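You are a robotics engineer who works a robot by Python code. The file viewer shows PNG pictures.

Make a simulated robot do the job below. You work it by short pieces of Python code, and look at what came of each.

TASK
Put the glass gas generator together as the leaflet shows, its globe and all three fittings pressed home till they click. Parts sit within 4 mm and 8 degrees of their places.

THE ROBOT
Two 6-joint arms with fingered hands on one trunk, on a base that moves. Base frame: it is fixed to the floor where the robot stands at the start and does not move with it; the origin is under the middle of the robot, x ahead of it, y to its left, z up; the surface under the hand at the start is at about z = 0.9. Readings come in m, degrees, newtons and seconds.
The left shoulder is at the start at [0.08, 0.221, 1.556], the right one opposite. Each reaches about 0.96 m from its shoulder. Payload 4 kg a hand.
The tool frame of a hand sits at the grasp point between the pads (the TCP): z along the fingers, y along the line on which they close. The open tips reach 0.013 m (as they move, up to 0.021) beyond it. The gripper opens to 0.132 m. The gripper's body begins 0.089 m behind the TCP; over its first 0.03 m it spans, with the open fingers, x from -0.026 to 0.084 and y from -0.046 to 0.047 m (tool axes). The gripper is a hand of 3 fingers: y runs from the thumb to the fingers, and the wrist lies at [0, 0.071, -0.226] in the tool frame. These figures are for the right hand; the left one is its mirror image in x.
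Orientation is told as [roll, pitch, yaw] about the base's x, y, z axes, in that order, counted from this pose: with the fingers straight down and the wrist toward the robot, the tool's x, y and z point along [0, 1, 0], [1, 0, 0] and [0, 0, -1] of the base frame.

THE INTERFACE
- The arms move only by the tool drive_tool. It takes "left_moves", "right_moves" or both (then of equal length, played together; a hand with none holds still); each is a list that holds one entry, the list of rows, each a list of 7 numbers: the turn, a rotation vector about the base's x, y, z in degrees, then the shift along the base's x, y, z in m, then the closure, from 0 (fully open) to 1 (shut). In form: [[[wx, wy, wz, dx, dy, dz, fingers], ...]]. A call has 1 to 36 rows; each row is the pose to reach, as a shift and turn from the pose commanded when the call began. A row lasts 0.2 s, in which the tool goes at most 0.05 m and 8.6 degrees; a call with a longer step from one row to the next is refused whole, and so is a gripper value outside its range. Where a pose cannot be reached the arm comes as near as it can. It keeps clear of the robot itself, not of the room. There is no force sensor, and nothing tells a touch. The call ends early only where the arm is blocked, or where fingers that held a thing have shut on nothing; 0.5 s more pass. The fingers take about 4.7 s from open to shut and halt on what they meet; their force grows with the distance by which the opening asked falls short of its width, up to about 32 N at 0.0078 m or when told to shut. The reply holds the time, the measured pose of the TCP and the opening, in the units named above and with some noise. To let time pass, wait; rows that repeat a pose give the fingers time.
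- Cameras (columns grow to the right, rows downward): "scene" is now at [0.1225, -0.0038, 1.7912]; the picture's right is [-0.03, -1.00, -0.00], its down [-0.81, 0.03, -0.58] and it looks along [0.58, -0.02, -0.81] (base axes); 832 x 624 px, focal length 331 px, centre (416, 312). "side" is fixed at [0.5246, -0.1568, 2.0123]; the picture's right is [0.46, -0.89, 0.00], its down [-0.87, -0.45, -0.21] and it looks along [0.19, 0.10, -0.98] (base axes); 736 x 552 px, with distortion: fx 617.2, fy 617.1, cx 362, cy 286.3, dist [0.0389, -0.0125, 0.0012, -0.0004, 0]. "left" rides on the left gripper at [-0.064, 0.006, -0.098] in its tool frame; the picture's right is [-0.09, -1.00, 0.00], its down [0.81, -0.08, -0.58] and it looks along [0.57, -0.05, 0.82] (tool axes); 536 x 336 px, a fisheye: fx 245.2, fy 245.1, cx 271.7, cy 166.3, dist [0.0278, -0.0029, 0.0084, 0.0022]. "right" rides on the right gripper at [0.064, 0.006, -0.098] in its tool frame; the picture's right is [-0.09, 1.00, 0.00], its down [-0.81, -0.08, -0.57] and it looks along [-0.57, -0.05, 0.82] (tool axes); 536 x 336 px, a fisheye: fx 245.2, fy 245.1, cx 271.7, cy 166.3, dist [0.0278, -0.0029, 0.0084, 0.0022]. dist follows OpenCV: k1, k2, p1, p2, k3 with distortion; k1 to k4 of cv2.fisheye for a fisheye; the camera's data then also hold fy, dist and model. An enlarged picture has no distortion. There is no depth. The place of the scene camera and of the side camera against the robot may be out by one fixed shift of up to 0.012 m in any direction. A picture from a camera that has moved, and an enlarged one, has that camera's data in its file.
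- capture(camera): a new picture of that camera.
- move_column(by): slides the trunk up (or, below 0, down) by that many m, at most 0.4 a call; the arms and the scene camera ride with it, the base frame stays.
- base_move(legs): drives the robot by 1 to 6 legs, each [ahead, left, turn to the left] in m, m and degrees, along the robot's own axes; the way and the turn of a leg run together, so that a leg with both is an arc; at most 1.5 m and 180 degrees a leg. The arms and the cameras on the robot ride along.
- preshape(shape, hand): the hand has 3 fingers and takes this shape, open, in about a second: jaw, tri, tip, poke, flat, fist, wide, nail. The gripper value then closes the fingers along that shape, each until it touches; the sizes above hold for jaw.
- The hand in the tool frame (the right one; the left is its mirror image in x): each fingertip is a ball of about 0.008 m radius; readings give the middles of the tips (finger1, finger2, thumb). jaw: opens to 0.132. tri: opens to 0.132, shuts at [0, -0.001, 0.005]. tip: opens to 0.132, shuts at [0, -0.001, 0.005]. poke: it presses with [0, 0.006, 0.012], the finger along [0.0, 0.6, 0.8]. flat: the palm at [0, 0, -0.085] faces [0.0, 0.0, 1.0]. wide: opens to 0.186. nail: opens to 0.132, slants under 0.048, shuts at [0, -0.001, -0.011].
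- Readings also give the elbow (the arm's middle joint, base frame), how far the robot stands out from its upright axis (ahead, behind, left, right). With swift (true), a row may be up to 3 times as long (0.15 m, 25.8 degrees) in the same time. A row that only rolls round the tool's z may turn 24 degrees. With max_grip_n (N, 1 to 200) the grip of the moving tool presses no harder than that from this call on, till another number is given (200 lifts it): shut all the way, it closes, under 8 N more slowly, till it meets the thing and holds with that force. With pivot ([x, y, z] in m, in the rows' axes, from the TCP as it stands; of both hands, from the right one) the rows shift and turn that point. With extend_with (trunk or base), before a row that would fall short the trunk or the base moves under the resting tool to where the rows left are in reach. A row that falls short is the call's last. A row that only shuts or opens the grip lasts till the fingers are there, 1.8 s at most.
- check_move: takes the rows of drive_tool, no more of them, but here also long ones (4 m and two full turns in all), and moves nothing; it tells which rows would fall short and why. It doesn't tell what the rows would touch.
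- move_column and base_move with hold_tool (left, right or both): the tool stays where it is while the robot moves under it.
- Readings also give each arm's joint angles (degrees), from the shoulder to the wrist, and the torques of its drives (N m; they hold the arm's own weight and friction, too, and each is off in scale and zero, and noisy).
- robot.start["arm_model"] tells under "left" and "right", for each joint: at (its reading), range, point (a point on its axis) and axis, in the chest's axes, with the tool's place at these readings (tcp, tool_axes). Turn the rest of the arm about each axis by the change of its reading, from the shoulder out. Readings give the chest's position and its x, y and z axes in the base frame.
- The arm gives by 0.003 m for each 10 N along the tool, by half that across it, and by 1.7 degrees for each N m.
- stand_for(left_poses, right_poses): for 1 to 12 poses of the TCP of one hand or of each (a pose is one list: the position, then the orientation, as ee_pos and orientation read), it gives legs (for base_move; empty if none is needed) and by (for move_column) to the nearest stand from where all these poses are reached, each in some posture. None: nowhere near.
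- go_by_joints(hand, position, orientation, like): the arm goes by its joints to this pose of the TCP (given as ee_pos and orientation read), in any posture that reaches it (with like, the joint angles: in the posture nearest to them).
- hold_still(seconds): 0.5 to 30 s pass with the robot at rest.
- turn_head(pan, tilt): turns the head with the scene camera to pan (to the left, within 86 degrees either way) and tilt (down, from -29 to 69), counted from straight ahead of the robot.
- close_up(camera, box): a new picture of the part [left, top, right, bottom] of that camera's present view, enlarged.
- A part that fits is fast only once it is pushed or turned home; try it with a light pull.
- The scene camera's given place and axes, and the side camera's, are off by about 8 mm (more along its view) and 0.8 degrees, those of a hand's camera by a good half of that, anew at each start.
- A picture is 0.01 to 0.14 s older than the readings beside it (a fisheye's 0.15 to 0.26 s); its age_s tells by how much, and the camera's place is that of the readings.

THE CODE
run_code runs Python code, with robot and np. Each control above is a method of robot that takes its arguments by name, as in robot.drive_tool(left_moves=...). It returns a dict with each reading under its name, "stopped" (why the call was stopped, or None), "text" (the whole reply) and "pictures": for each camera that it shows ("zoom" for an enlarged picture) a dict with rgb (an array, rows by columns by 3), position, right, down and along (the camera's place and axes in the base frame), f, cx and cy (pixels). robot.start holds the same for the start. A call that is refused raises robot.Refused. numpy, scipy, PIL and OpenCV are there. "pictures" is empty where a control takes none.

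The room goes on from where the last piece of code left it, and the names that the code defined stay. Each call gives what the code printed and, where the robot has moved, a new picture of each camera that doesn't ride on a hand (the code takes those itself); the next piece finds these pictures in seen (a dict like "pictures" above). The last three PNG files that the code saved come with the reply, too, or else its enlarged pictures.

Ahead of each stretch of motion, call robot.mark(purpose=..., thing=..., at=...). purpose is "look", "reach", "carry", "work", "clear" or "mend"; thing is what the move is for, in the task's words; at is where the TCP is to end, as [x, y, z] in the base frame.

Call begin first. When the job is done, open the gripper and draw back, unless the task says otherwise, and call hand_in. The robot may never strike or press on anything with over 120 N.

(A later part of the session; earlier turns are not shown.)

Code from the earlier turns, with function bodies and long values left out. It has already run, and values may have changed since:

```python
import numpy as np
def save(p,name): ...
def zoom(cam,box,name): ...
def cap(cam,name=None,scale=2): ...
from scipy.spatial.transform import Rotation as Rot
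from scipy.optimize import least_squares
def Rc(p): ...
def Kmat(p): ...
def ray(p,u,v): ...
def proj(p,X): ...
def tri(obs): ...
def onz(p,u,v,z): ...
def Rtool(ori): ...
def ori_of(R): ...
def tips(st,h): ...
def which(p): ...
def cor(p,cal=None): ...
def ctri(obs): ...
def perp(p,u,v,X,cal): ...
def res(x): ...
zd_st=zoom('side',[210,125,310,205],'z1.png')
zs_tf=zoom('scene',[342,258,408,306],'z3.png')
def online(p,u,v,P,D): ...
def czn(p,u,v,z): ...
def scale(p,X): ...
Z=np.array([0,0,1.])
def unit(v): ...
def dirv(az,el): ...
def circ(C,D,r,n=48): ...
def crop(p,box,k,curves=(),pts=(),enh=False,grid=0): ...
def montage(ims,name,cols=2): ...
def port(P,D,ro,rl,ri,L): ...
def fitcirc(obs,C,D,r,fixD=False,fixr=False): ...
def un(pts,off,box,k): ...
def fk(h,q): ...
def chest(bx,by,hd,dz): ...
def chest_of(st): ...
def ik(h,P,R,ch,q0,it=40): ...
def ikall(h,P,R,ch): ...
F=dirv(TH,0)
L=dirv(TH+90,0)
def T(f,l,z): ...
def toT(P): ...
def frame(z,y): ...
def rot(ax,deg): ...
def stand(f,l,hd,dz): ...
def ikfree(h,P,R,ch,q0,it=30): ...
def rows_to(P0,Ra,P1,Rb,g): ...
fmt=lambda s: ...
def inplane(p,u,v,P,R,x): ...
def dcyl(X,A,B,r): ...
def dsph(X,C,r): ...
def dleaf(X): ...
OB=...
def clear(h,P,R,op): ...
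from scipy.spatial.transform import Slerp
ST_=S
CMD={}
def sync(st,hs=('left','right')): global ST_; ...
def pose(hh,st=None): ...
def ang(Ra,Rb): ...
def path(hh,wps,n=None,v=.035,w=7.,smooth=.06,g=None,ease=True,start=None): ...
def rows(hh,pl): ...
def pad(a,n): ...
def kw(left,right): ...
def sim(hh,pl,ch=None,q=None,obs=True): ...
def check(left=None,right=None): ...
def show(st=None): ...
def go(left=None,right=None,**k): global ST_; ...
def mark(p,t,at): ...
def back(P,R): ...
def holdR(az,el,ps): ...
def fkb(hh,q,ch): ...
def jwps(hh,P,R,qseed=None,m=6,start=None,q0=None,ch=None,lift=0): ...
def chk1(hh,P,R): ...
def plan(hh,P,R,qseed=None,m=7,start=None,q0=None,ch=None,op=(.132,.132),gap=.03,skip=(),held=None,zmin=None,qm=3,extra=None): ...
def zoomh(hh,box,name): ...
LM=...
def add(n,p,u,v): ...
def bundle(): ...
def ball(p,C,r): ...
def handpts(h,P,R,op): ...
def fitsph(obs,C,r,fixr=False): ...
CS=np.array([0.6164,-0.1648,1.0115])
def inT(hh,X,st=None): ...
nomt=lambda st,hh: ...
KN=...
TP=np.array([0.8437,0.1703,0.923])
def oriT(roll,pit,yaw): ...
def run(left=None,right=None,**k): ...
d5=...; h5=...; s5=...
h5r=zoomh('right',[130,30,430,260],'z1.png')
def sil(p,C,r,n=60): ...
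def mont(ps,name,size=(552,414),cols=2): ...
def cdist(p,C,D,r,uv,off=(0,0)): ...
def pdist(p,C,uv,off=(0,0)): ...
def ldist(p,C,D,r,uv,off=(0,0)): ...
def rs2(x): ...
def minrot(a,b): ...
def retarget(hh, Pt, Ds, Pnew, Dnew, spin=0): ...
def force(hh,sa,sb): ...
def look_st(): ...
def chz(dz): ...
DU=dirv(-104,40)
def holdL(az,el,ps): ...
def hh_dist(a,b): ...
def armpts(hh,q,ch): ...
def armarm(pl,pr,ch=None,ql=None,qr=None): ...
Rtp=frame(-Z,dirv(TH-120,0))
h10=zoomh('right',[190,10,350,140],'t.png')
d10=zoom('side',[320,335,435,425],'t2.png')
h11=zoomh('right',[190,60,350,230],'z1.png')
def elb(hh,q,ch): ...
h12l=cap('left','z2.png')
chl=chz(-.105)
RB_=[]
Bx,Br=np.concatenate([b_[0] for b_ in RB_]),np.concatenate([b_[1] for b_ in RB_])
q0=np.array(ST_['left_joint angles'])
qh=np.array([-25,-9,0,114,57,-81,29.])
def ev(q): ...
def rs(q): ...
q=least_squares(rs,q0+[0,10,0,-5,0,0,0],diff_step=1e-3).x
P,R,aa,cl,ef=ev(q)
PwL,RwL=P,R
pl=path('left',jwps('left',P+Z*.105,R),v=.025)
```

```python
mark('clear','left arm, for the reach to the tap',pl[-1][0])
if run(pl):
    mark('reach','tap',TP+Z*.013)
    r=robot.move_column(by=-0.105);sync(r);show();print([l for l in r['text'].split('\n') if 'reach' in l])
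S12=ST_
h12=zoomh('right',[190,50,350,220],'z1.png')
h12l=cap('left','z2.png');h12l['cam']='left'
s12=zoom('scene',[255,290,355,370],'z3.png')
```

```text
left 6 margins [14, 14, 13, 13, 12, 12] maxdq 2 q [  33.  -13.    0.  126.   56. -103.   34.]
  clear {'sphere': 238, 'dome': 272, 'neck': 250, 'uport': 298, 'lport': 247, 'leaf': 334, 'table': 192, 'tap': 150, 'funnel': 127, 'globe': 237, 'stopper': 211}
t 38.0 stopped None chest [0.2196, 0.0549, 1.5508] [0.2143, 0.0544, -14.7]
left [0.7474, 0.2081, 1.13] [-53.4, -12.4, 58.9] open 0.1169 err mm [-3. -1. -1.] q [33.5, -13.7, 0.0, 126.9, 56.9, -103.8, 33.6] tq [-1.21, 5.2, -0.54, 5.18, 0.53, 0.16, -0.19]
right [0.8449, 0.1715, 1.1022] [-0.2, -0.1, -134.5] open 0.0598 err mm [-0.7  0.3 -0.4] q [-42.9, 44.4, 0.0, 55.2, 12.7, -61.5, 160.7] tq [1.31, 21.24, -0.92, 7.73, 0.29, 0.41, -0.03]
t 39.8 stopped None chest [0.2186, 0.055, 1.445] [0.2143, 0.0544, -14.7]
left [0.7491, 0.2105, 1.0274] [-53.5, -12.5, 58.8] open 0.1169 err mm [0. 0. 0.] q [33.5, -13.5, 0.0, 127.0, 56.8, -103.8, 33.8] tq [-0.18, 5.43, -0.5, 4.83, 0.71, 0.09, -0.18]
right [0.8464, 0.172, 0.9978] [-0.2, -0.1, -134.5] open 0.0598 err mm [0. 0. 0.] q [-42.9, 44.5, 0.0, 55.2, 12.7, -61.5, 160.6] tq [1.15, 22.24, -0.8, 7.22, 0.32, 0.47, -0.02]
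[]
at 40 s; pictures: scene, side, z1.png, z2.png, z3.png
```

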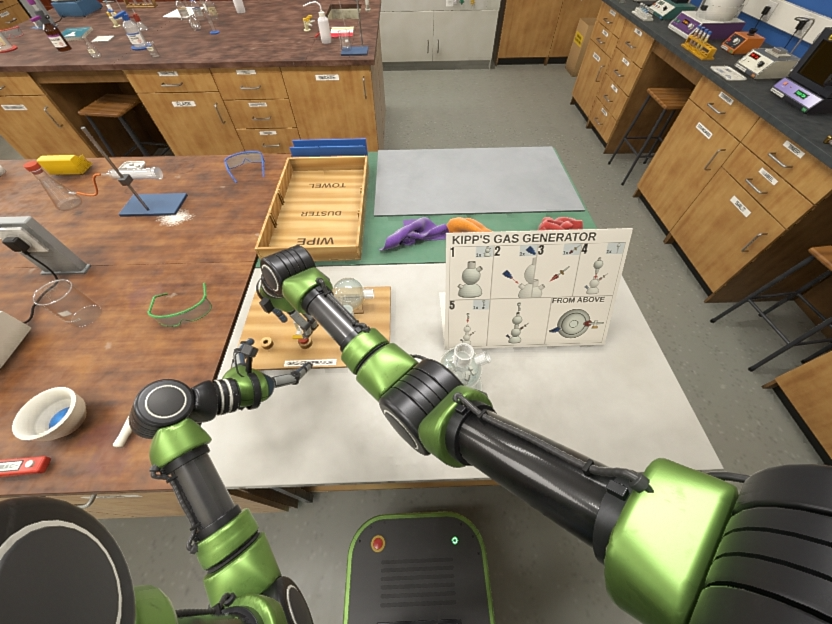

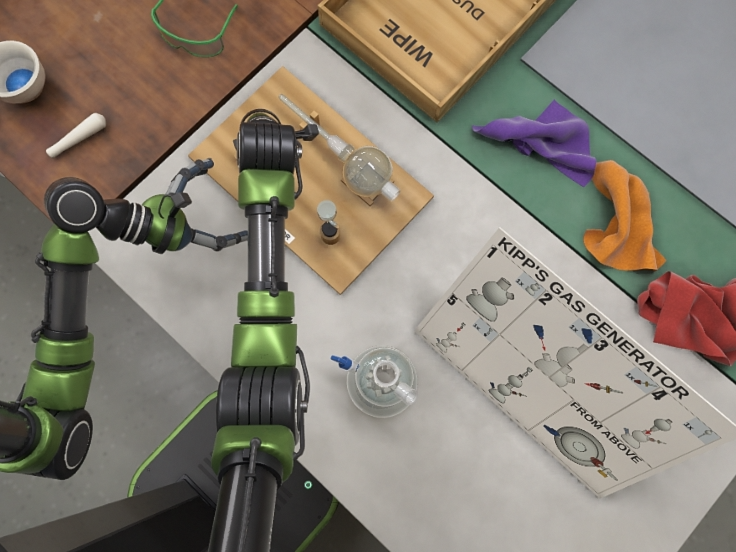

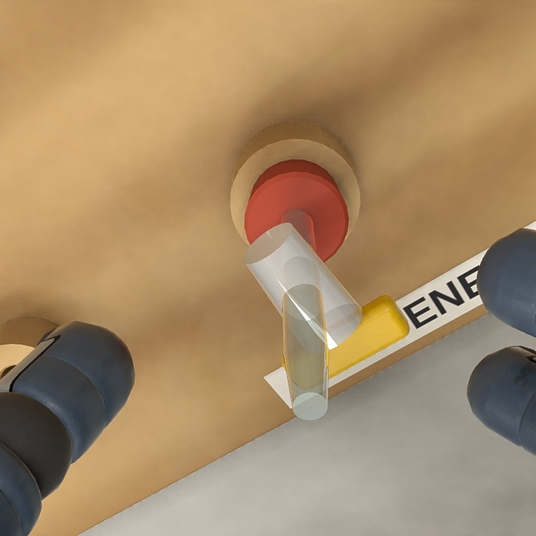

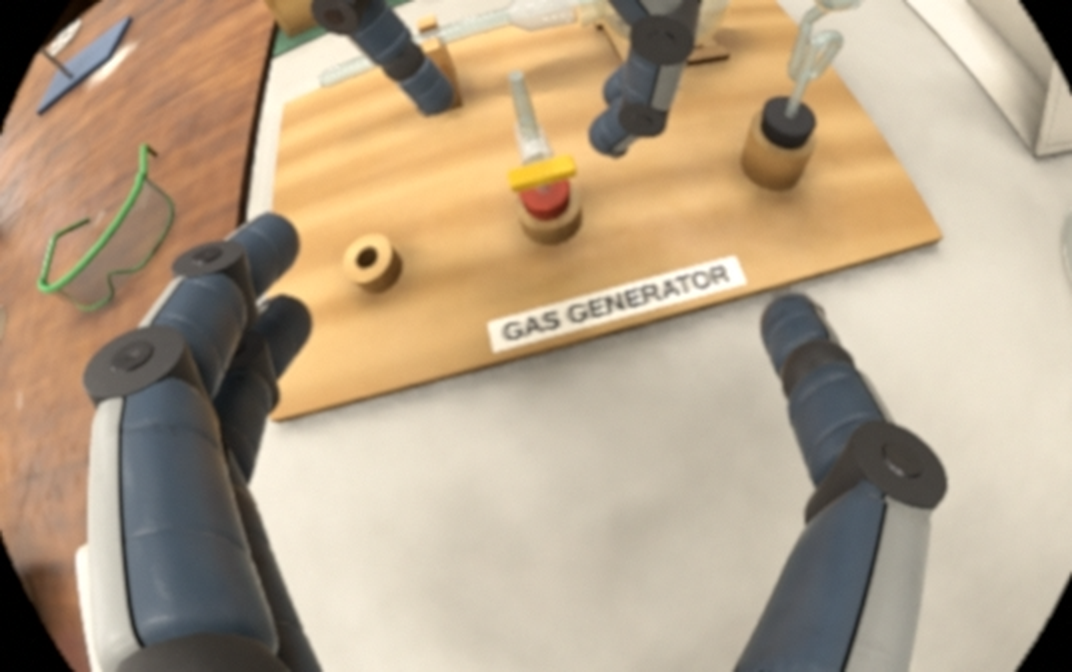

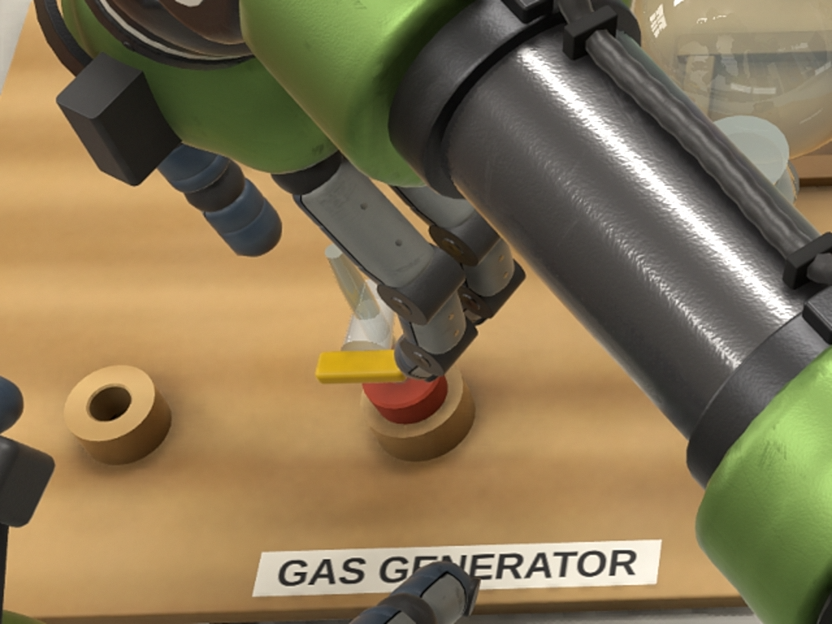

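```python
for n,p,u,v in [('taptip',h12,310,406),('red',h12,296,216),('tph',h12,295,198),('lab_fl',h12,264,377),
('taptip',s12,333,252),('red',s12,403,378),('tph',s12,413,398),('sth',s12,110,403),('lab_nl',s12,252,597),('lab_fl',s12,261,552),('lab_nr',s12,656,584),('lab_fr',s12,662,540),
('taptip',h12l,258,38),('lab_nl',h12l,247,176),('lab_fl',h12l,243.3,161),('lab_nr',h12l,372.8,141.3),('lab_fr',h12l,367.3,128),('sth',h12l,183.8,128.3),
('taptip',h10,290,343),('red',h10,285,285),('lab_fl',h10,266,414),('lab_nl',h10,283,437),('lab_fr',h10,509,252),('lab_nr',h10,523,279),('sth',h10,110,408),
('taptip',h11,292,142),('red',h11,287,67),('lab_fl',h11,265,209),('lab_nl',h11,285,235),('sth',h11,91,204),
('red',zs_tf,173,358),('red',zd_st,500,410),('tph',zs_tf,182,390),('tph',zd_st,503,428),
('up',h5r,717/1.8,385/1.8),('top',h5r,184/1.8,234/1.8),('top',s5,521,135),('top',d5,461,236),('low',s5,288,385),('low',h5,241,252)]: add(n,p,u,v)
T12=nomt(S12,'right');T12L=nomt(S12,'left')
KN+=[(h12,78,375,T12[2],.0005),(h12,533,282,T12[0],.0005),(h12,516,393,T12[1],.0005),(s12,251,226,T12[2],.0008),(s12,418,356,T12[1],.001),(h12l,216,47,T12[2],.001),(h12l,304,68,T12[1],.001),
(h12l,135,121,T12L[0],.0007),(h12l,143,161,T12L[1],.0007),(h12l,394.5,161.5,T12L[2],.0007)]
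W=bundle()
for n in ('taptip','red','tph','top','up','low','funtop','lab_nl','sth','stem'): print(n,W[n],inT('right',W[n])*1000,ctri(LM[n])[1])
for n in ('taptip','red','tph'):
    X,e_=ctri([o for o in LM[n] if any(o[0] is q for q in (h12,s12,h12l))]);print(n,inT('right',X)*1000,e_)
print(fitcirc([(h12,np.array([(244,216),(296,171),(348,216),(260,184),(333,184),(335,247),(252,240)],float))],W['red'],Z,.012,fixD=True))
```

```text
side [12.3606 -5.0575  0.8087] [ 0.2643  0.0174 -0.3656]
scene [ 6.5783  0.2269 18.6823] [-0.379  -0.3832  0.3903]
left [2.4923 0.0656 4.43  ] [-0.0941 -0.2482 -0.0263]
right [-4.9516 -2.6018 -1.5462] [ 0.2271  0.0954 -0.221 ]
rms 0.9195916720099682
taptip [0.8454 0.1714 1.0071] [-0.3286  1.1812 -9.2596] [0.0005, 0.0001, 0.0008, 0.0003, 0.0003, 0.0002, 0.0008, 0.0006, 0.0004, 0.0011, 0.0001]
red [0.8462 0.1712 0.9323] [ 0.6516  0.6009 65.5371] [0.0007, 0.0004, 0.0009, 0.0007, 0.0008, 0.0001]
tph [0.8461 0.1715 0.9193] [ 0.3984  0.4454 78.4645] [0.0005, 0.0003, 0.0005, 0.0005]
top [ 0.618  -0.1651  1.0825] [ 73.0656 400.6305 -84.2447] [0.0011, 0.0003, 0.0008, 0.0009, 0.0004, 0.0006, 0.0003]
up [ 0.6039 -0.2148  1.0564] [ 97.94   445.9574 -58.1205] [0.0006, 0.0011, 0.0007, 0.0005, 0.0005]
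low [ 0.6124 -0.1017  0.9602] [ 25.0346 359.1627  38.0936] [0.0013, 0.0003, 0.0009, 0.001, 0.001]
funtop [0.8114 0.0451 1.0498] [ 63.8003 115.1148 -52.0682] [0.0002, 0.0004, 0.0004]
lab_nl [0.7936 0.2319 0.9066] [-79.3489  -5.8968  91.479 ] [0.0007, 0.001, 0.0004, 0.0005, 0.0031, 0.0005, 0.0008, 0.0011, 0.0015]
sth [0.8705 0.2682 0.9217] [-49.982  -85.642   76.1743] [0.0023, 0.0012, 0.0006, 0.0006, 0.0006, 0.0007, 0.0011, 0.0007, 0.0009, 0.0004]
stem [0.9961 0.2511 0.9521] [  51.4362 -161.4185   45.2476] [0.0003, 0.0001, 0.0004]
taptip [ 0.0949  0.658  -8.9614] [0.0002, 0.0002, 0.0002]
red [ 0.7251  0.3624 66.6229] [0.0002, 0.0002]
tph [ 0.4703  0.3567 79.191 ] [0.0002, 0.0002]
(array([ 0.6277,  0.3894,  0.2008, -0.    , 90.    ,  0.0682]), np.float64(0.9622685539043746))
at 40 s; pictures: none, as the robot has not moved
```

```python
PT,PU,PL=W['top'],W['up'],W['low'];TP=W['tph'];FU=np.array([0.8114,0.0451,0.9355]);CS=np.array([0.6178,-0.1655,1.0090]);GC=np.array([0.9393,0.035,0.953])
Pc,Rc_=CMD['right'][:2]
Pg=Pc+Rtp@np.array([.0004,-.0014,.0645])
pr=path('right',[(Pg,Rtp)],n=9)
for i,g_ in zip((-3,-2,-1),(.59,.63,.67)): pr[i][2]=g_
print([round(p[0][2],3) for p in pr])
mark('reach','tap',Pg)
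run(None,pr)
S13=ST_
h13=zoomh('right',[190,75,350,225],'z1.png')
h13l=zoomh('left',[225,55,325,135],'z2.png')
s13=zoom('scene',[275,320,335,365],'z3.png')
```

```text
[np.float64(0.994), np.float64(0.986), np.float64(0.978), np.float64(0.97), np.float64(0.961), np.float64(0.953), np.float64(0.945), np.float64(0.937), np.float64(0.933)]
right 9 margins [12, 12, 13, 13, 13, 13, 12, 11, 10] maxdq 2 q [-43.  46.   0.  41.  15. -49. 157.]
  clear {'sphere': 274, 'dome': 286, 'neck': 278, 'uport': 328, 'lport': 286, 'leaf': 281, 'table': 13, 'tap': 0, 'funnel': 48, 'globe': 65, 'stopper': 265}
t 42.9 stopped None chest [0.2181, 0.0549, 1.4451] [0.2143, 0.0544, -14.7]
left [0.7472, 0.2099, 1.0264] [-53.5, -12.5, 58.8] open 0.1169 err mm [-1.9 -0.6 -1. ] q [33.5, -13.6, 0.0, 126.8, 56.8, -103.7, 33.7] tq [-0.62, 4.92, -0.61, 4.55, 0.65, 0.19, -0.22]
right [0.8467, 0.1718, 0.9336] [0.1, 0.0, -134.4] open 0.0448 err mm [-1.  -0.9  0.3] q [-43.0, 45.1, 0.0, 43.1, 14.1, -50.2, 157.5] tq [1.82, 21.3, -0.7, 7.76, 0.38, 0.39, -0.09]
at 43 s; pictures: scene, side, z1.png, z2.png, z3.png
```

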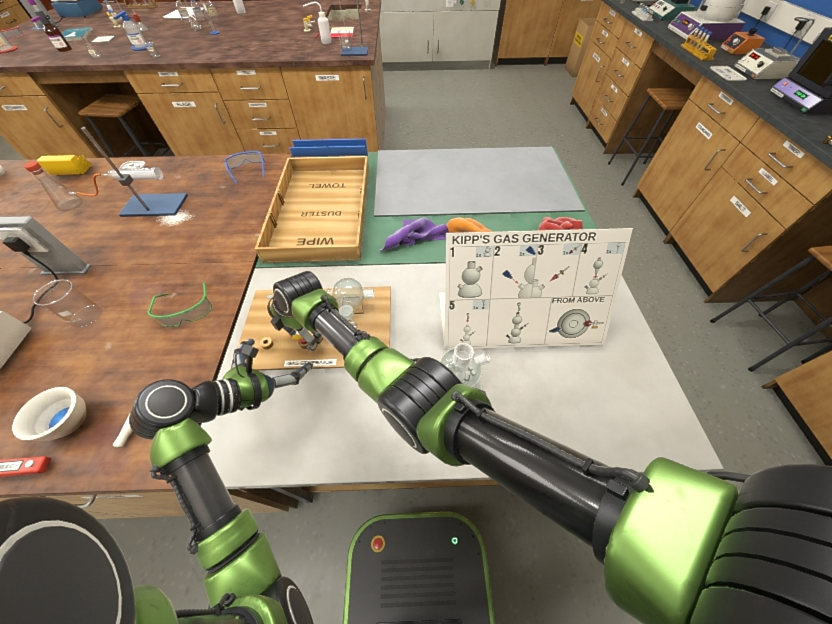

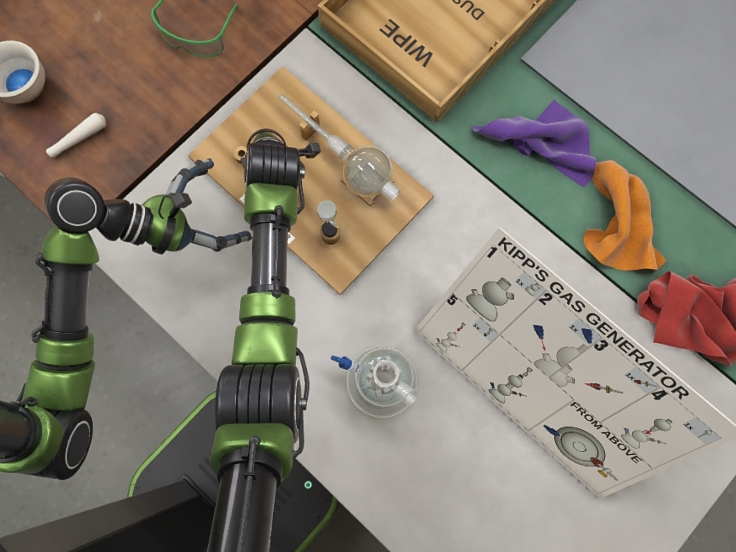

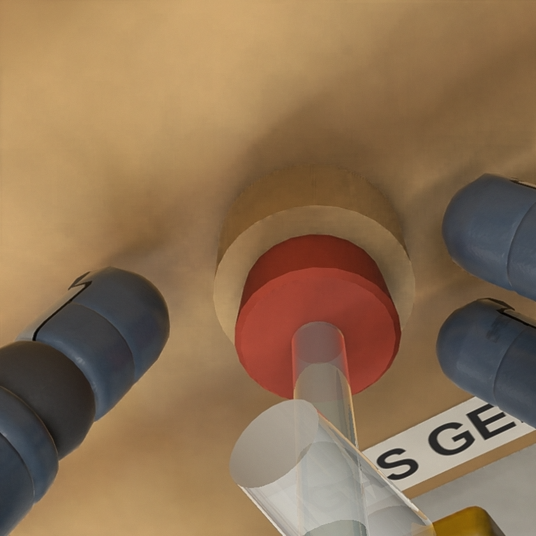

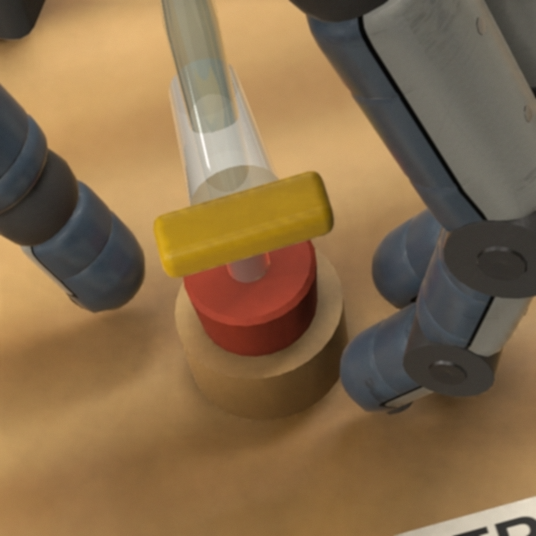

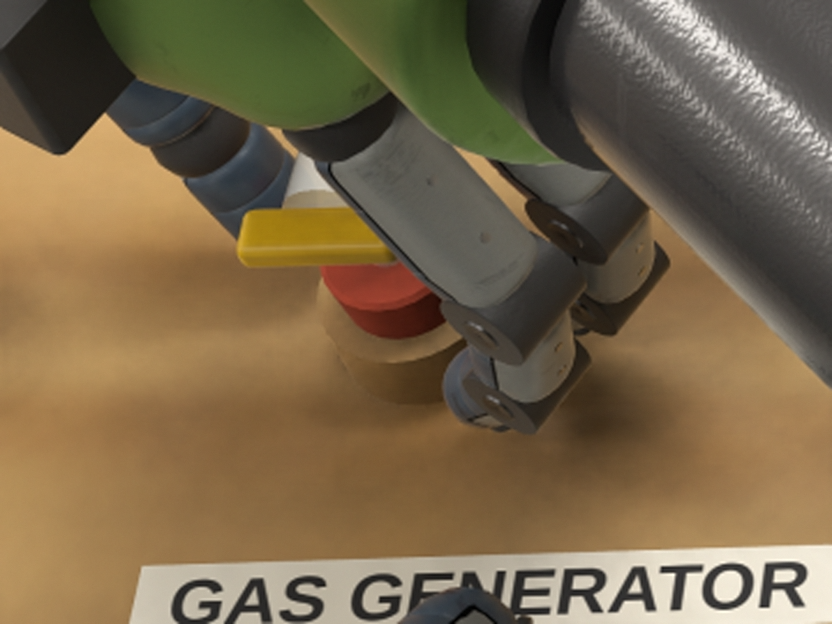

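```python
for n,o in [('red',[(h13,318,336),(h13l,251,271)]),('holder',[(h13,314,291),(h13l,260,311)]),('th',[(h13,115,320),(h13l,103,270)]),('f1',[(h13,493,227),(h13l,410,270)]),('f2',[(h13,480,345),(h13l,383,370)])]:
    X,e_=ctri(o);print(n,inT('right',X)*1000,e_)
```

```text
red [-1.4781  1.8063 -1.6983] [0.0001, 0.0001]
holder [-1.5268  1.7356 11.4185] [0.0001, 0.0001]
th [ -1.207  -31.3898   6.7891] [0.0001, 0.0001]
f1 [10.3336 29.6757  7.0389] [0.0002, 0.0002]
f2 [-12.2257  29.6347   7.2414] [0.0002, 0.0002]
at 43 s; pictures: none, as the robot has not moved
```

```python
Pg=CMD['right'][0]+Z*.0025+Rtp@np.array([-.0004,0,0])
pr=[[(CMD['right'][0]+Pg)/2,Rtp,.70],[Pg,Rtp,.73],[Pg,Rtp,1.]]
mark('reach','tap',Pg)
run(None,pr,max_grip_n=28)
S14=ST_
h14=zoomh('right',[190,75,350,225],'t.png')
h14l=zoomh('left',[225,55,325,135],'t.png')
mont([h14,h14l],'t.png',None)
```

```text
right 3 margins [10, 10, 10] maxdq 2 q [-43.  46.   0.  41.  15. -50. 157.]
  clear {'sphere': 275, 'dome': 287, 'neck': 279, 'uport': 328, 'lport': 286, 'leaf': 281, 'table': 15, 'tap': -20, 'funnel': 49, 'globe': 66, 'stopper': 265}
t 44.9 stopped None chest [0.2178, 0.0547, 1.4459] [0.2143, 0.0544, -14.8]
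left [0.7472, 0.2097, 1.0264] [-53.5, -12.5, 58.8] open 0.1169 err mm [-1.9 -0.8 -1. ] q [33.5, -13.5, 0.0, 126.8, 56.8, -103.8, 33.7] tq [-0.53, 4.88, -0.25, 4.72, 0.65, 0.17, -0.19]
right [0.8461, 0.1725, 0.9368] [0.2, 0.0, -134.4] open 0.02 err mm [-1.3 -0.5  1. ] q [-43.0, 44.9, 0.0, 44.0, 13.9, -50.9, 157.7] tq [-0.06, 20.46, -0.7, 6.3, 0.67, 0.41, 0.08]
at 45 s; pictures: scene, side, t.png
```

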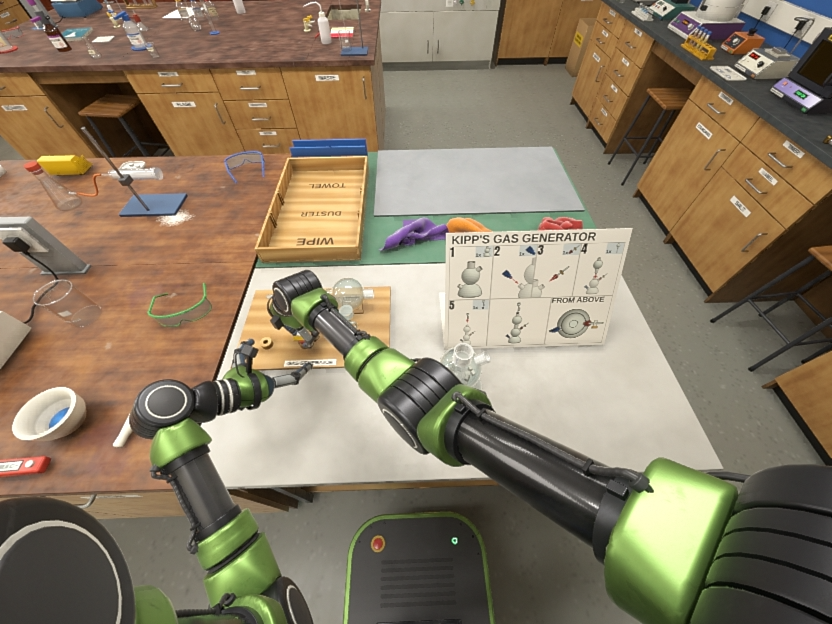

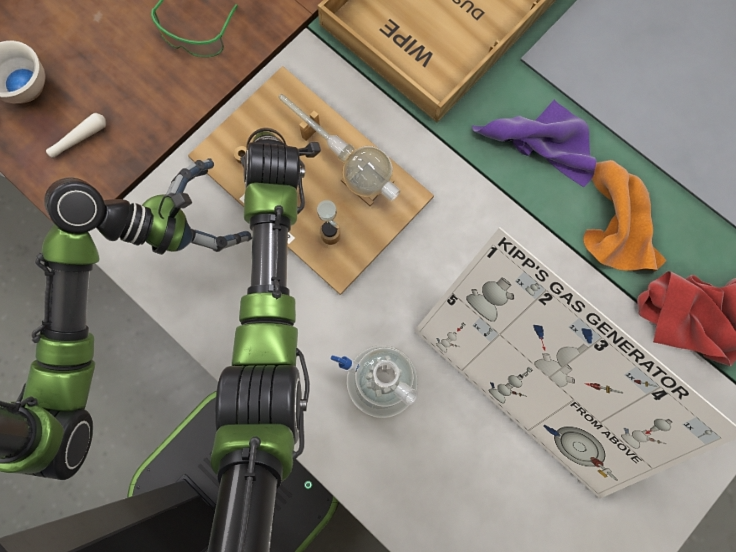

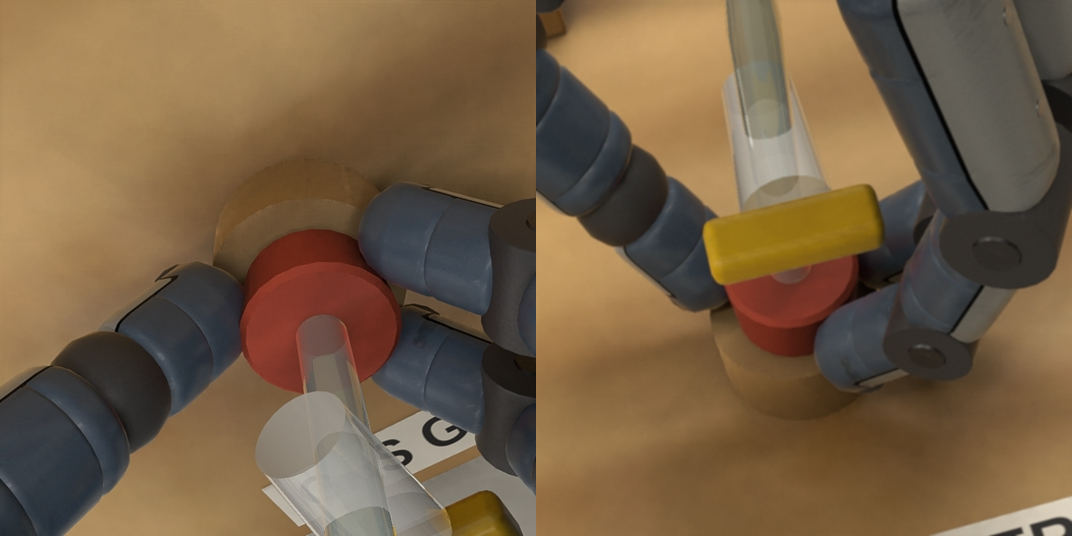

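```python
mark('carry','tap',PU+DU*.045)
run(None,[[Pg+Z*dz,Rtp,1.] for dz in (.003,.008,.014,.021,.029)])
S15=ST_
h15=zoomh('right',[190,75,350,225],'t.png')
h15l=zoomh('left',[205,0,335,125],'t.png')
h15b=zoomh('right',[200,110,370,290],'t.png')
s15=zoom('scene',[275,310,335,355],'z2.png')
mont([h15,h15l,h15b],'t.png',None,3)
```

```text
right 5 margins [11, 11, 12, 13, 13] maxdq 3 q [-43.  46.   0.  47.  14. -55. 159.]
  clear {'sphere': 276, 'dome': 288, 'neck': 280, 'uport': 330, 'lport': 286, 'leaf': 282, 'table': 19, 'tap': -20, 'funnel': 50, 'globe': 70, 'stopper': 265}
t 46.6 stopped None chest [0.218, 0.0552, 1.4459] [0.2143, 0.0544, -14.7]
left [0.7472, 0.21, 1.0264] [-53.5, -12.5, 58.8] open 0.1169 err mm [-1.9 -0.5 -1. ] q [33.5, -13.6, 0.0, 126.8, 56.8, -103.7, 33.7] tq [-0.48, 4.65, -0.63, 4.4, 0.64, 0.21, -0.23]
right [0.8448, 0.1716, 0.9638] [0.1, 0.0, -134.4] open 0.0186 err mm [-2.6 -1.4 -1. ] q [-43.1, 44.2, 0.0, 49.9, 13.0, -55.9, 159.3] tq [1.35, 22.27, -0.79, 7.38, 0.33, 0.47, -0.05]
at 47 s; pictures: scene, side, z2.png, t.png
```

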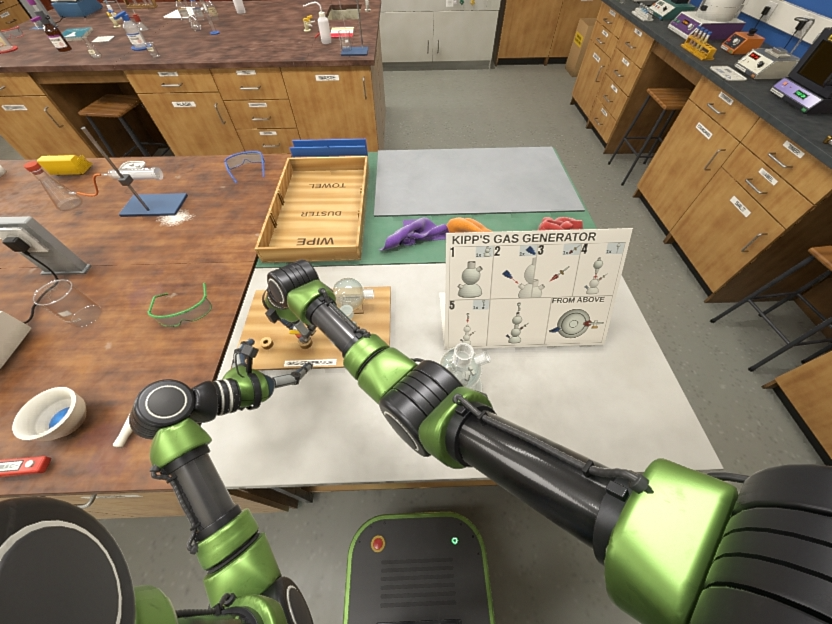

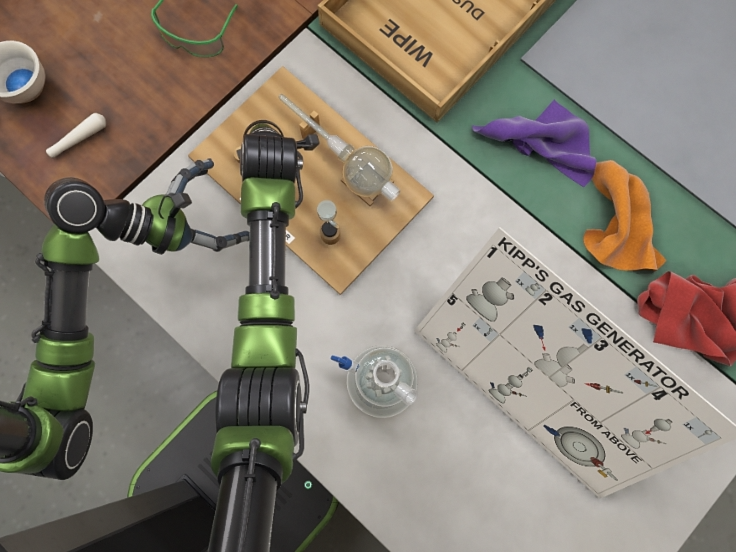

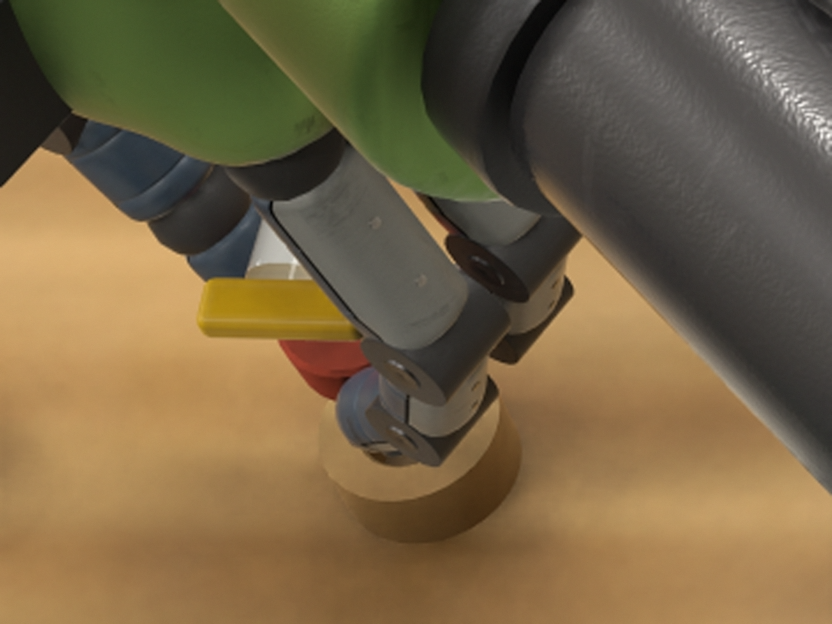

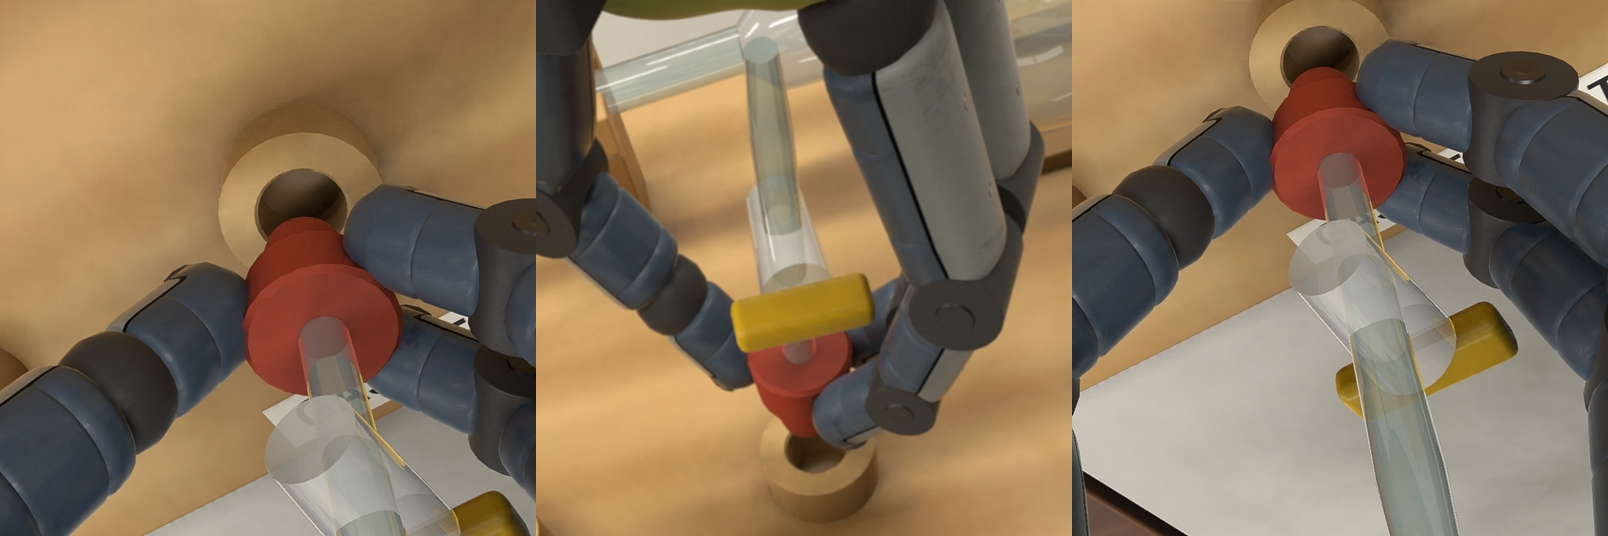

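```python
red,e_=ctri([(h15,323,330),(h15l,263,354)]);print(e_)
o1,d1=ray(cor(h15b),266,164);_,d2=ray(cor(h15b),355,536);n=unit(np.cross(d1,d2));o3,d3=ray(cor(h15l),225,49)
ntip=o3+d3*((o1-o3)@n)/(d3@n)
red_t=inT('right',red);ax_t=unit(inT('right',ntip)-red_t);print(red_t,inT('right',ntip),np.linalg.norm(ntip-red),ax_t)
hA=ctri([(h15b,274,398),(h15l,203,318)]);hB=ctri([(h15b,438,334),(h15l,332,290)]);print(hA,hB)
hd_t=unit(inT('right',hB[0])-inT('right',hA[0]));print('handle dir',hd_t,'nominal',-L@Rtp,hd_t@ax_t)
# vessel now
PU=czn(d10,1309-736,381,1.0555);PT=czn(d10,1158-736,233,1.083);print(PU,PT,np.degrees(np.arctan2(*(PU-PT)[1::-1])))
CS=np.r_[czn(d10,1146-736,257,1.009)];print(CS);V=np.r_[CS[:2],0]
DU=dirv(-104,40)
# tool orientation that puts the tap's axis on DU with the handle's long side in the vertical plane
At=frame(ax_t,-L@Rtp);Aw=frame(DU,dirv(-104,-50));Rti=Aw@At.T
tip_t=red_t-ax_t*.028
Ppre=PU+DU*.014-Rti@tip_t
sl=Slerp([0,1],Rot.from_matrix([Rtp,Rti]));Pc=CMD['right'][0]
wr=[(Pc+Z*.12,Rtp),(T(.115,.30,1.145),sl(.08).as_matrix()),(T(.04,.08,1.165),sl(.55).as_matrix()),(T(.005,-.07,1.155),sl(.92).as_matrix()),(Ppre+DU*.03,Rti),(Ppre,Rti,1.7)]
pr=path('right',wr,smooth=.03,v=.036)
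held=np.array([[0,0,.01,.012],[0,0,.024,.008]])
print({k:round(min((fn(held[:,:3]@p[1].T+p[0])-held[:,3]).min() for p in pr),3) for k,fn in OB.items()})
OB.pop('tap',None)
RhL=holdL(-48,-25,4);PhL=CS-RhL[:,2]*.003
pl_=path('left',[(T(.005,.24,1.04),holdL(-28,-35,8)),(PhL-RhL[:,2]*.085+L*.012+F*.008,holdL(-46,-27,5)),(PhL,RhL,1.6)],smooth=.04)
pl=[list(CMD['left']) for _ in range(11)]+pl_
print([round(elb('left',ikfree('left',p[0],p[1],chest_of(ST_),[0,-15,0,125,60,-90,30])[0],chest_of(ST_))[0],3) for p in pl_])
check(pl,pr);armarm(pl,pr)
```

```text
[0.0008, 0.0008]
[-0.0015  0.0024 -0.0005] [-0.0082  0.0106 -0.078 ] 0.07819508464279132 [-0.0859  0.1041 -0.9909]
(array([0.8278, 0.1864, 0.9994]), [0.0001, 0.0001]) (array([0.8193, 0.1609, 0.9984]), [0.001, 0.001])
handle dir [0.4354 0.8995 0.0358] nominal [0.5   0.866 0.   ] 0.020779485042716758
[ 0.6048 -0.2148  1.0555] [ 0.6172 -0.1647  1.083 ] -103.9843861790617
[ 0.6168 -0.1647  1.009 ]
{'sphere': np.float64(0.032), 'dome': np.float64(0.103), 'neck': np.float64(0.037), 'uport': np.float64(0.009), 'lport': np.float64(0.145), 'leaf': np.float64(0.167), 'table': np.float64(0.034), 'tap': np.float64(-0.028), 'funnel': np.float64(0.067), 'globe': np.float64(0.098), 'stopper': np.float64(0.145)}
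[np.float64(0.037), np.float64(0.031), np.float64(0.024), np.float64(0.016), np.float64(0.009), np.float64(0.003), np.float64(-0.004), np.float64(-0.011), np.float64(-0.016), np.float64(-0.018), np.float64(-0.016), np.float64(-0.009), np.float64(0.002), np.float64(0.015), np.float64(0.029), np.float64(0.04), np.float64(0.047), np.float64(0.051)]
left 29 margins [11, 11, 11, 11, 11, 11, 11, 11, 11, 11, 11, 11, 11, 12, 12, 13, 14, 16, 16, 16, 16, 17, 19, 21, 24, 28, 31, 33, 34] maxdq 5 q [-25. -10.   0. 113.  63. -73.  36.]
  clear {'sphere': 7, 'dome': 46, 'neck': 33, 'uport': 42, 'lport': 50, 'leaf': 98, 'table': 86, 'funnel': 65, 'globe': 183, 'stopper': 27}
right 26 margins [13, 12, 11, 10, 10, 9, 9, 9, 9, 9, 9, 9, 9, 9, 10, 11, 12, 14, 13, 11, 9, 8, 7, 8, 8, 9] maxdq 8 q [  27.    7.    0.  108.   89. -106.  141.]
  clear {'sphere': 50, 'dome': 115, 'neck': 46, 'uport': 27, 'lport': 164, 'leaf': 115, 'table': 53, 'funnel': 50, 'globe': 87, 'stopper': 164}
every row is in reach
left fingertips at the last pose, as now bent (base frame): [[0.678, -0.145, 1.021], [0.674, -0.135, 1.0], [0.556, -0.196, 1.002]]
right fingertips at the last pose, as now bent (base frame): [[0.598, -0.255, 1.065], [0.579, -0.245, 1.075], [0.608, -0.236, 1.09]]
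arm-arm [63, 66, 74, 79, 79, 93, 104, 113, 122, 136, 152, 165, 176, 182, 186, 187, 186, 186, 187, 188, 180, 163, 142, 120, 102, 87, 81, 78, 77] arm-room 90
at 47 s; pictures: scene, side
```

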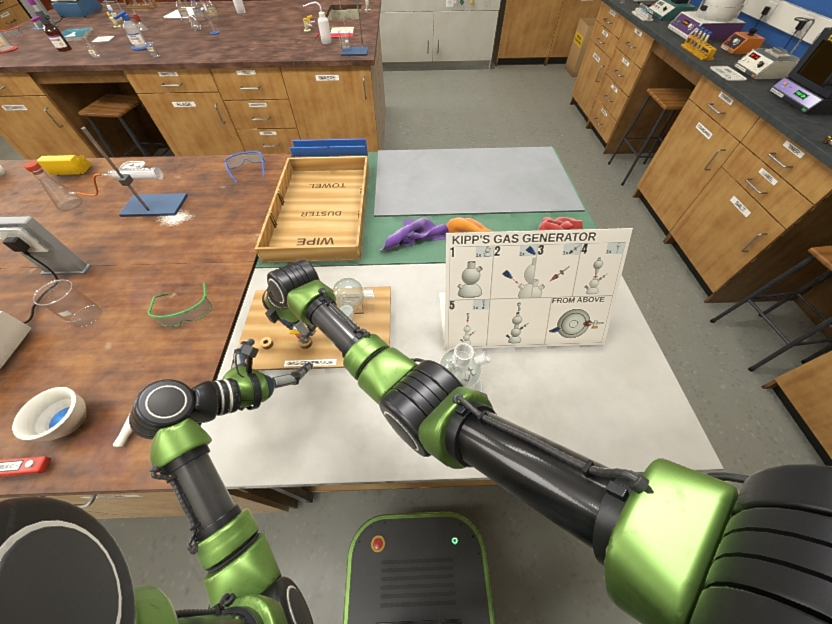

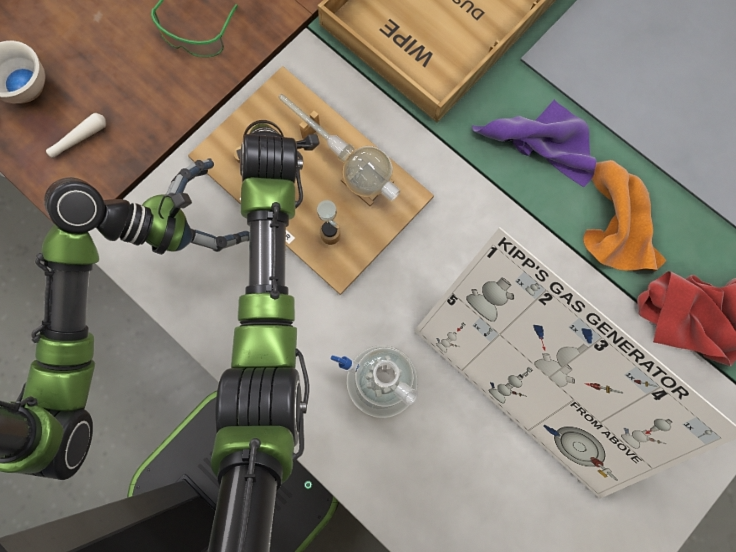

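```python
pl_=path('left',[(T(.01,.24,1.04),holdL(-30,-35,8)),(PhL-RhL[:,2]*.085+L*.005+F*.004,holdL(-47,-27,5)),(PhL,RhL,1.6)],smooth=.04)
pl=[list(CMD['left']) for _ in range(10)]+pl_
mark('carry','tap',Ppre)
ok=run(pl,pr)
S16=ST_
h16=zoomh('right',[190,55,350,205],'t.png')
h16l=zoomh('left',[120,0,420,250],'t.png')
s16=zoom('scene',[420,325,530,410],'t.png');d16=zoom('side',[335,340,465,440],'t.png')
T16=nomt(S16,'left');print(inT('left',CS)*1000)
montage([crop(h16,(0,0,536,536),1),crop(h16l,(0,0,536,536),1,[sil(h16l,X,.008,24) for X in T16]+[sil(h16l,CS,.0467),circ(PU,DU,.013),circ(PT,Z,.02)])],'t.png')
mont([s16,d16],'z2.png',None)
```

```text
left 28 margins [11, 11, 11, 11, 11, 11, 11, 11, 11, 11, 11, 11, 11, 11, 12, 13, 15, 17, 17, 17, 17, 18, 21, 24, 28, 31, 33, 34] maxdq 5 q [-25. -10.   0. 113.  63. -73.  36.]
  clear {'sphere': 7, 'dome': 46, 'neck': 33, 'uport': 42, 'lport': 50, 'leaf': 98, 'table': 86, 'funnel': 59, 'globe': 178, 'stopper': 27}
right 26 margins [13, 12, 11, 10, 10, 9, 9, 9, 9, 9, 9, 9, 9, 9, 10, 11, 12, 14, 13, 11, 9, 8, 7, 8, 8, 9] maxdq 8 q [  27.    7.    0.  108.   89. -106.  141.]
  clear {'sphere': 50, 'dome': 115, 'neck': 46, 'uport': 27, 'lport': 164, 'leaf': 115, 'table': 53, 'funnel': 50, 'globe': 87, 'stopper': 164}
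t 53.5 stopped None chest [0.216, 0.0521, 1.4459] [0.2143, 0.0544, -14.7]
left [0.6146, -0.164, 1.0076] [-65.1, -3.8, 25.7] open 0.1169 err mm [-0.9 -1.7 -2.7] q [-25.7, -11.2, 0.0, 113.6, 62.8, -72.8, 34.9] tq [-0.66, 5.41, -0.59, 5.68, 0.65, 0.14, -0.25]
right [0.5975, -0.2474, 1.0826] [-33.2, 36.2, -142.2] open 0.0192 err mm [-2.2 -2.3 -0.3] q [26.6, 6.4, 0.0, 109.7, 88.9, -106.1, 141.3] tq [0.67, 9.62, -0.88, 6.19, 0.92, 0.51, 0.01]
[-1.8421  1.7083  0.9055]
at 54 s; pictures: scene, side, t.png, z2.png
```

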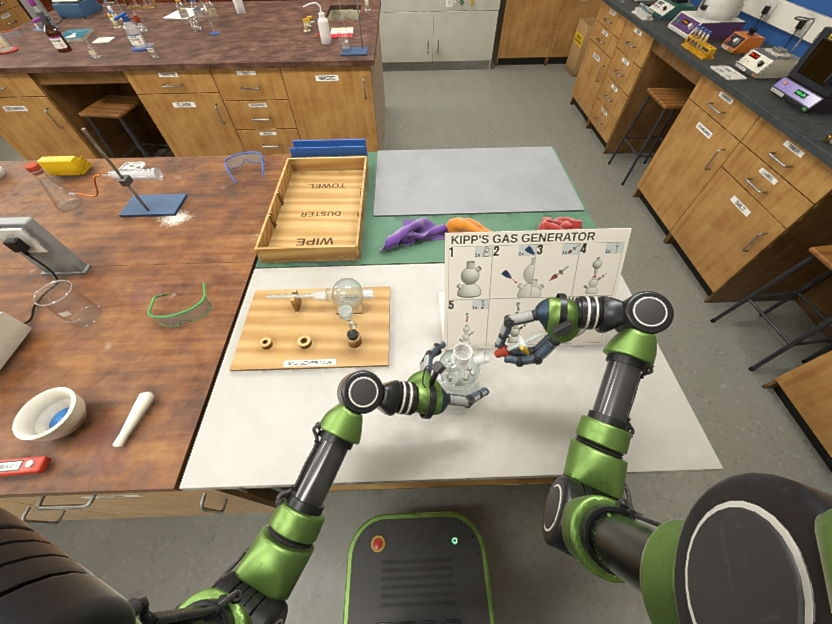

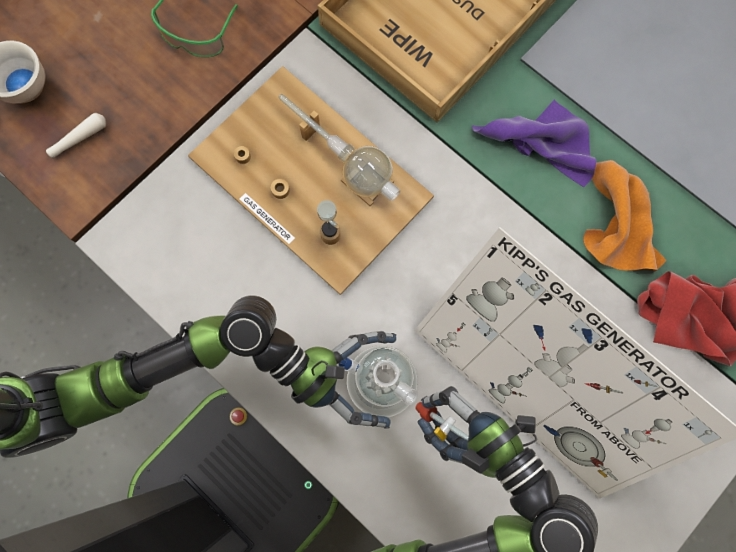

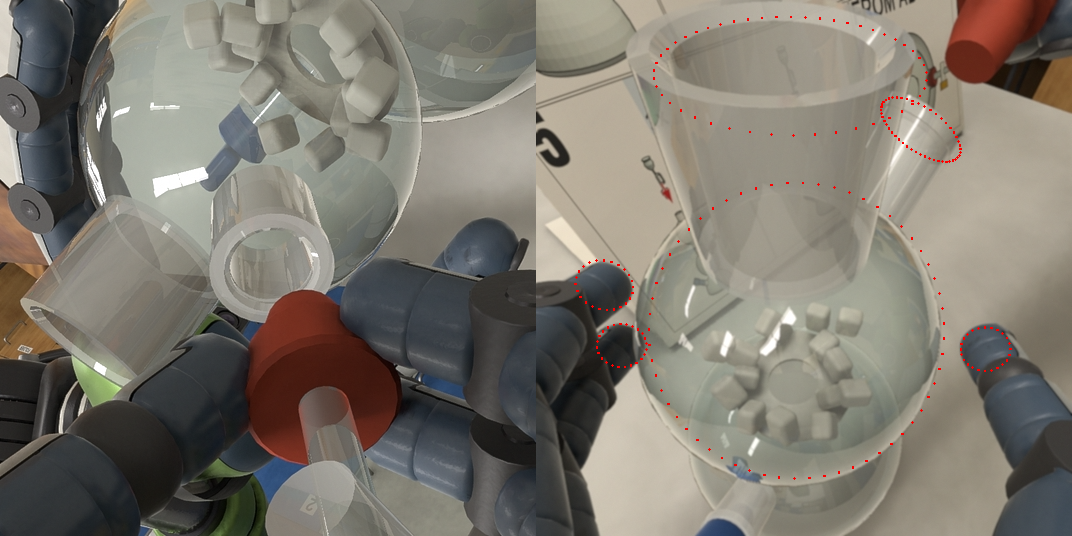

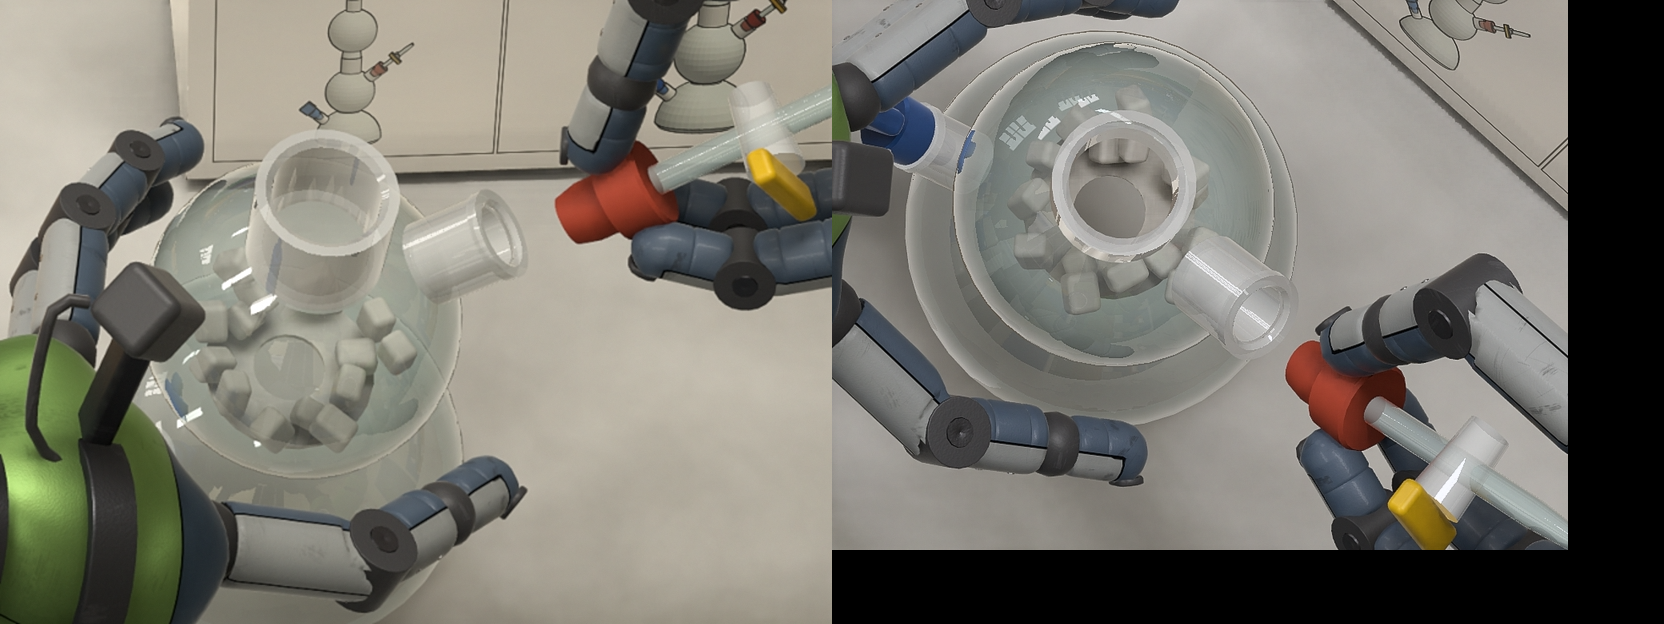

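```python
P=CMD['left'][0]+RhL@np.array([-.002,.0032,.002])
pl=path('left',[(P,RhL)],n=3)
for i in range(3): pl[i][2]=.16+.04*i
pl+=[[P,RhL,.44]]
mark('reach','vessel (steady it)',P)
run(pl,max_grip_n=22)
S17=ST_
def look_tp():
    h=zoomh('right',[235,95,315,165],'t.png');hl=zoomh('left',[300,0,400,90],'t.png')
    s=zoom('scene',[468,330,548,378],'t.png');d=zoom('side',[390,378,480,452],'t.png')
    mont([h,hl],'t.png',None);mont([s,d],'z2.png',None);return h,hl,s,d
h17,h17l,s17,d17=look_tp()
```

```text
left 4 margins [34, 34, 34, 34] maxdq 1 q [-24. -10.   0. 113.  63. -74.  35.]
  clear {'sphere': -13, 'dome': 37, 'neck': 28, 'uport': 26, 'lport': 49, 'leaf': 99, 'table': 86, 'funnel': 162, 'globe': 253, 'stopper': 28}
t 55.1 stopped None chest [0.2156, 0.0516, 1.4459] [0.2143, 0.0544, -14.8]
left [0.6188, -0.1651, 1.0075] [-65.1, -3.9, 25.7] open 0.0789 err mm [-0.7 -1.7 -3.9] q [-25.3, -10.6, 0.0, 113.3, 62.7, -73.1, 34.9] tq [-0.11, 6.82, -0.61, 6.47, 0.58, 0.74, -0.29]
right [0.5976, -0.2472, 1.0824] [-33.1, 36.1, -142.2] open 0.0192 err mm [-2.1 -2.1 -0.5] q [26.5, 6.4, 0.0, 109.7, 88.9, -106.0, 141.3] tq [1.21, 10.57, -0.62, 6.37, 0.99, 0.43, 0.02]
at 55 s; pictures: scene, side, t.png, z2.png
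```

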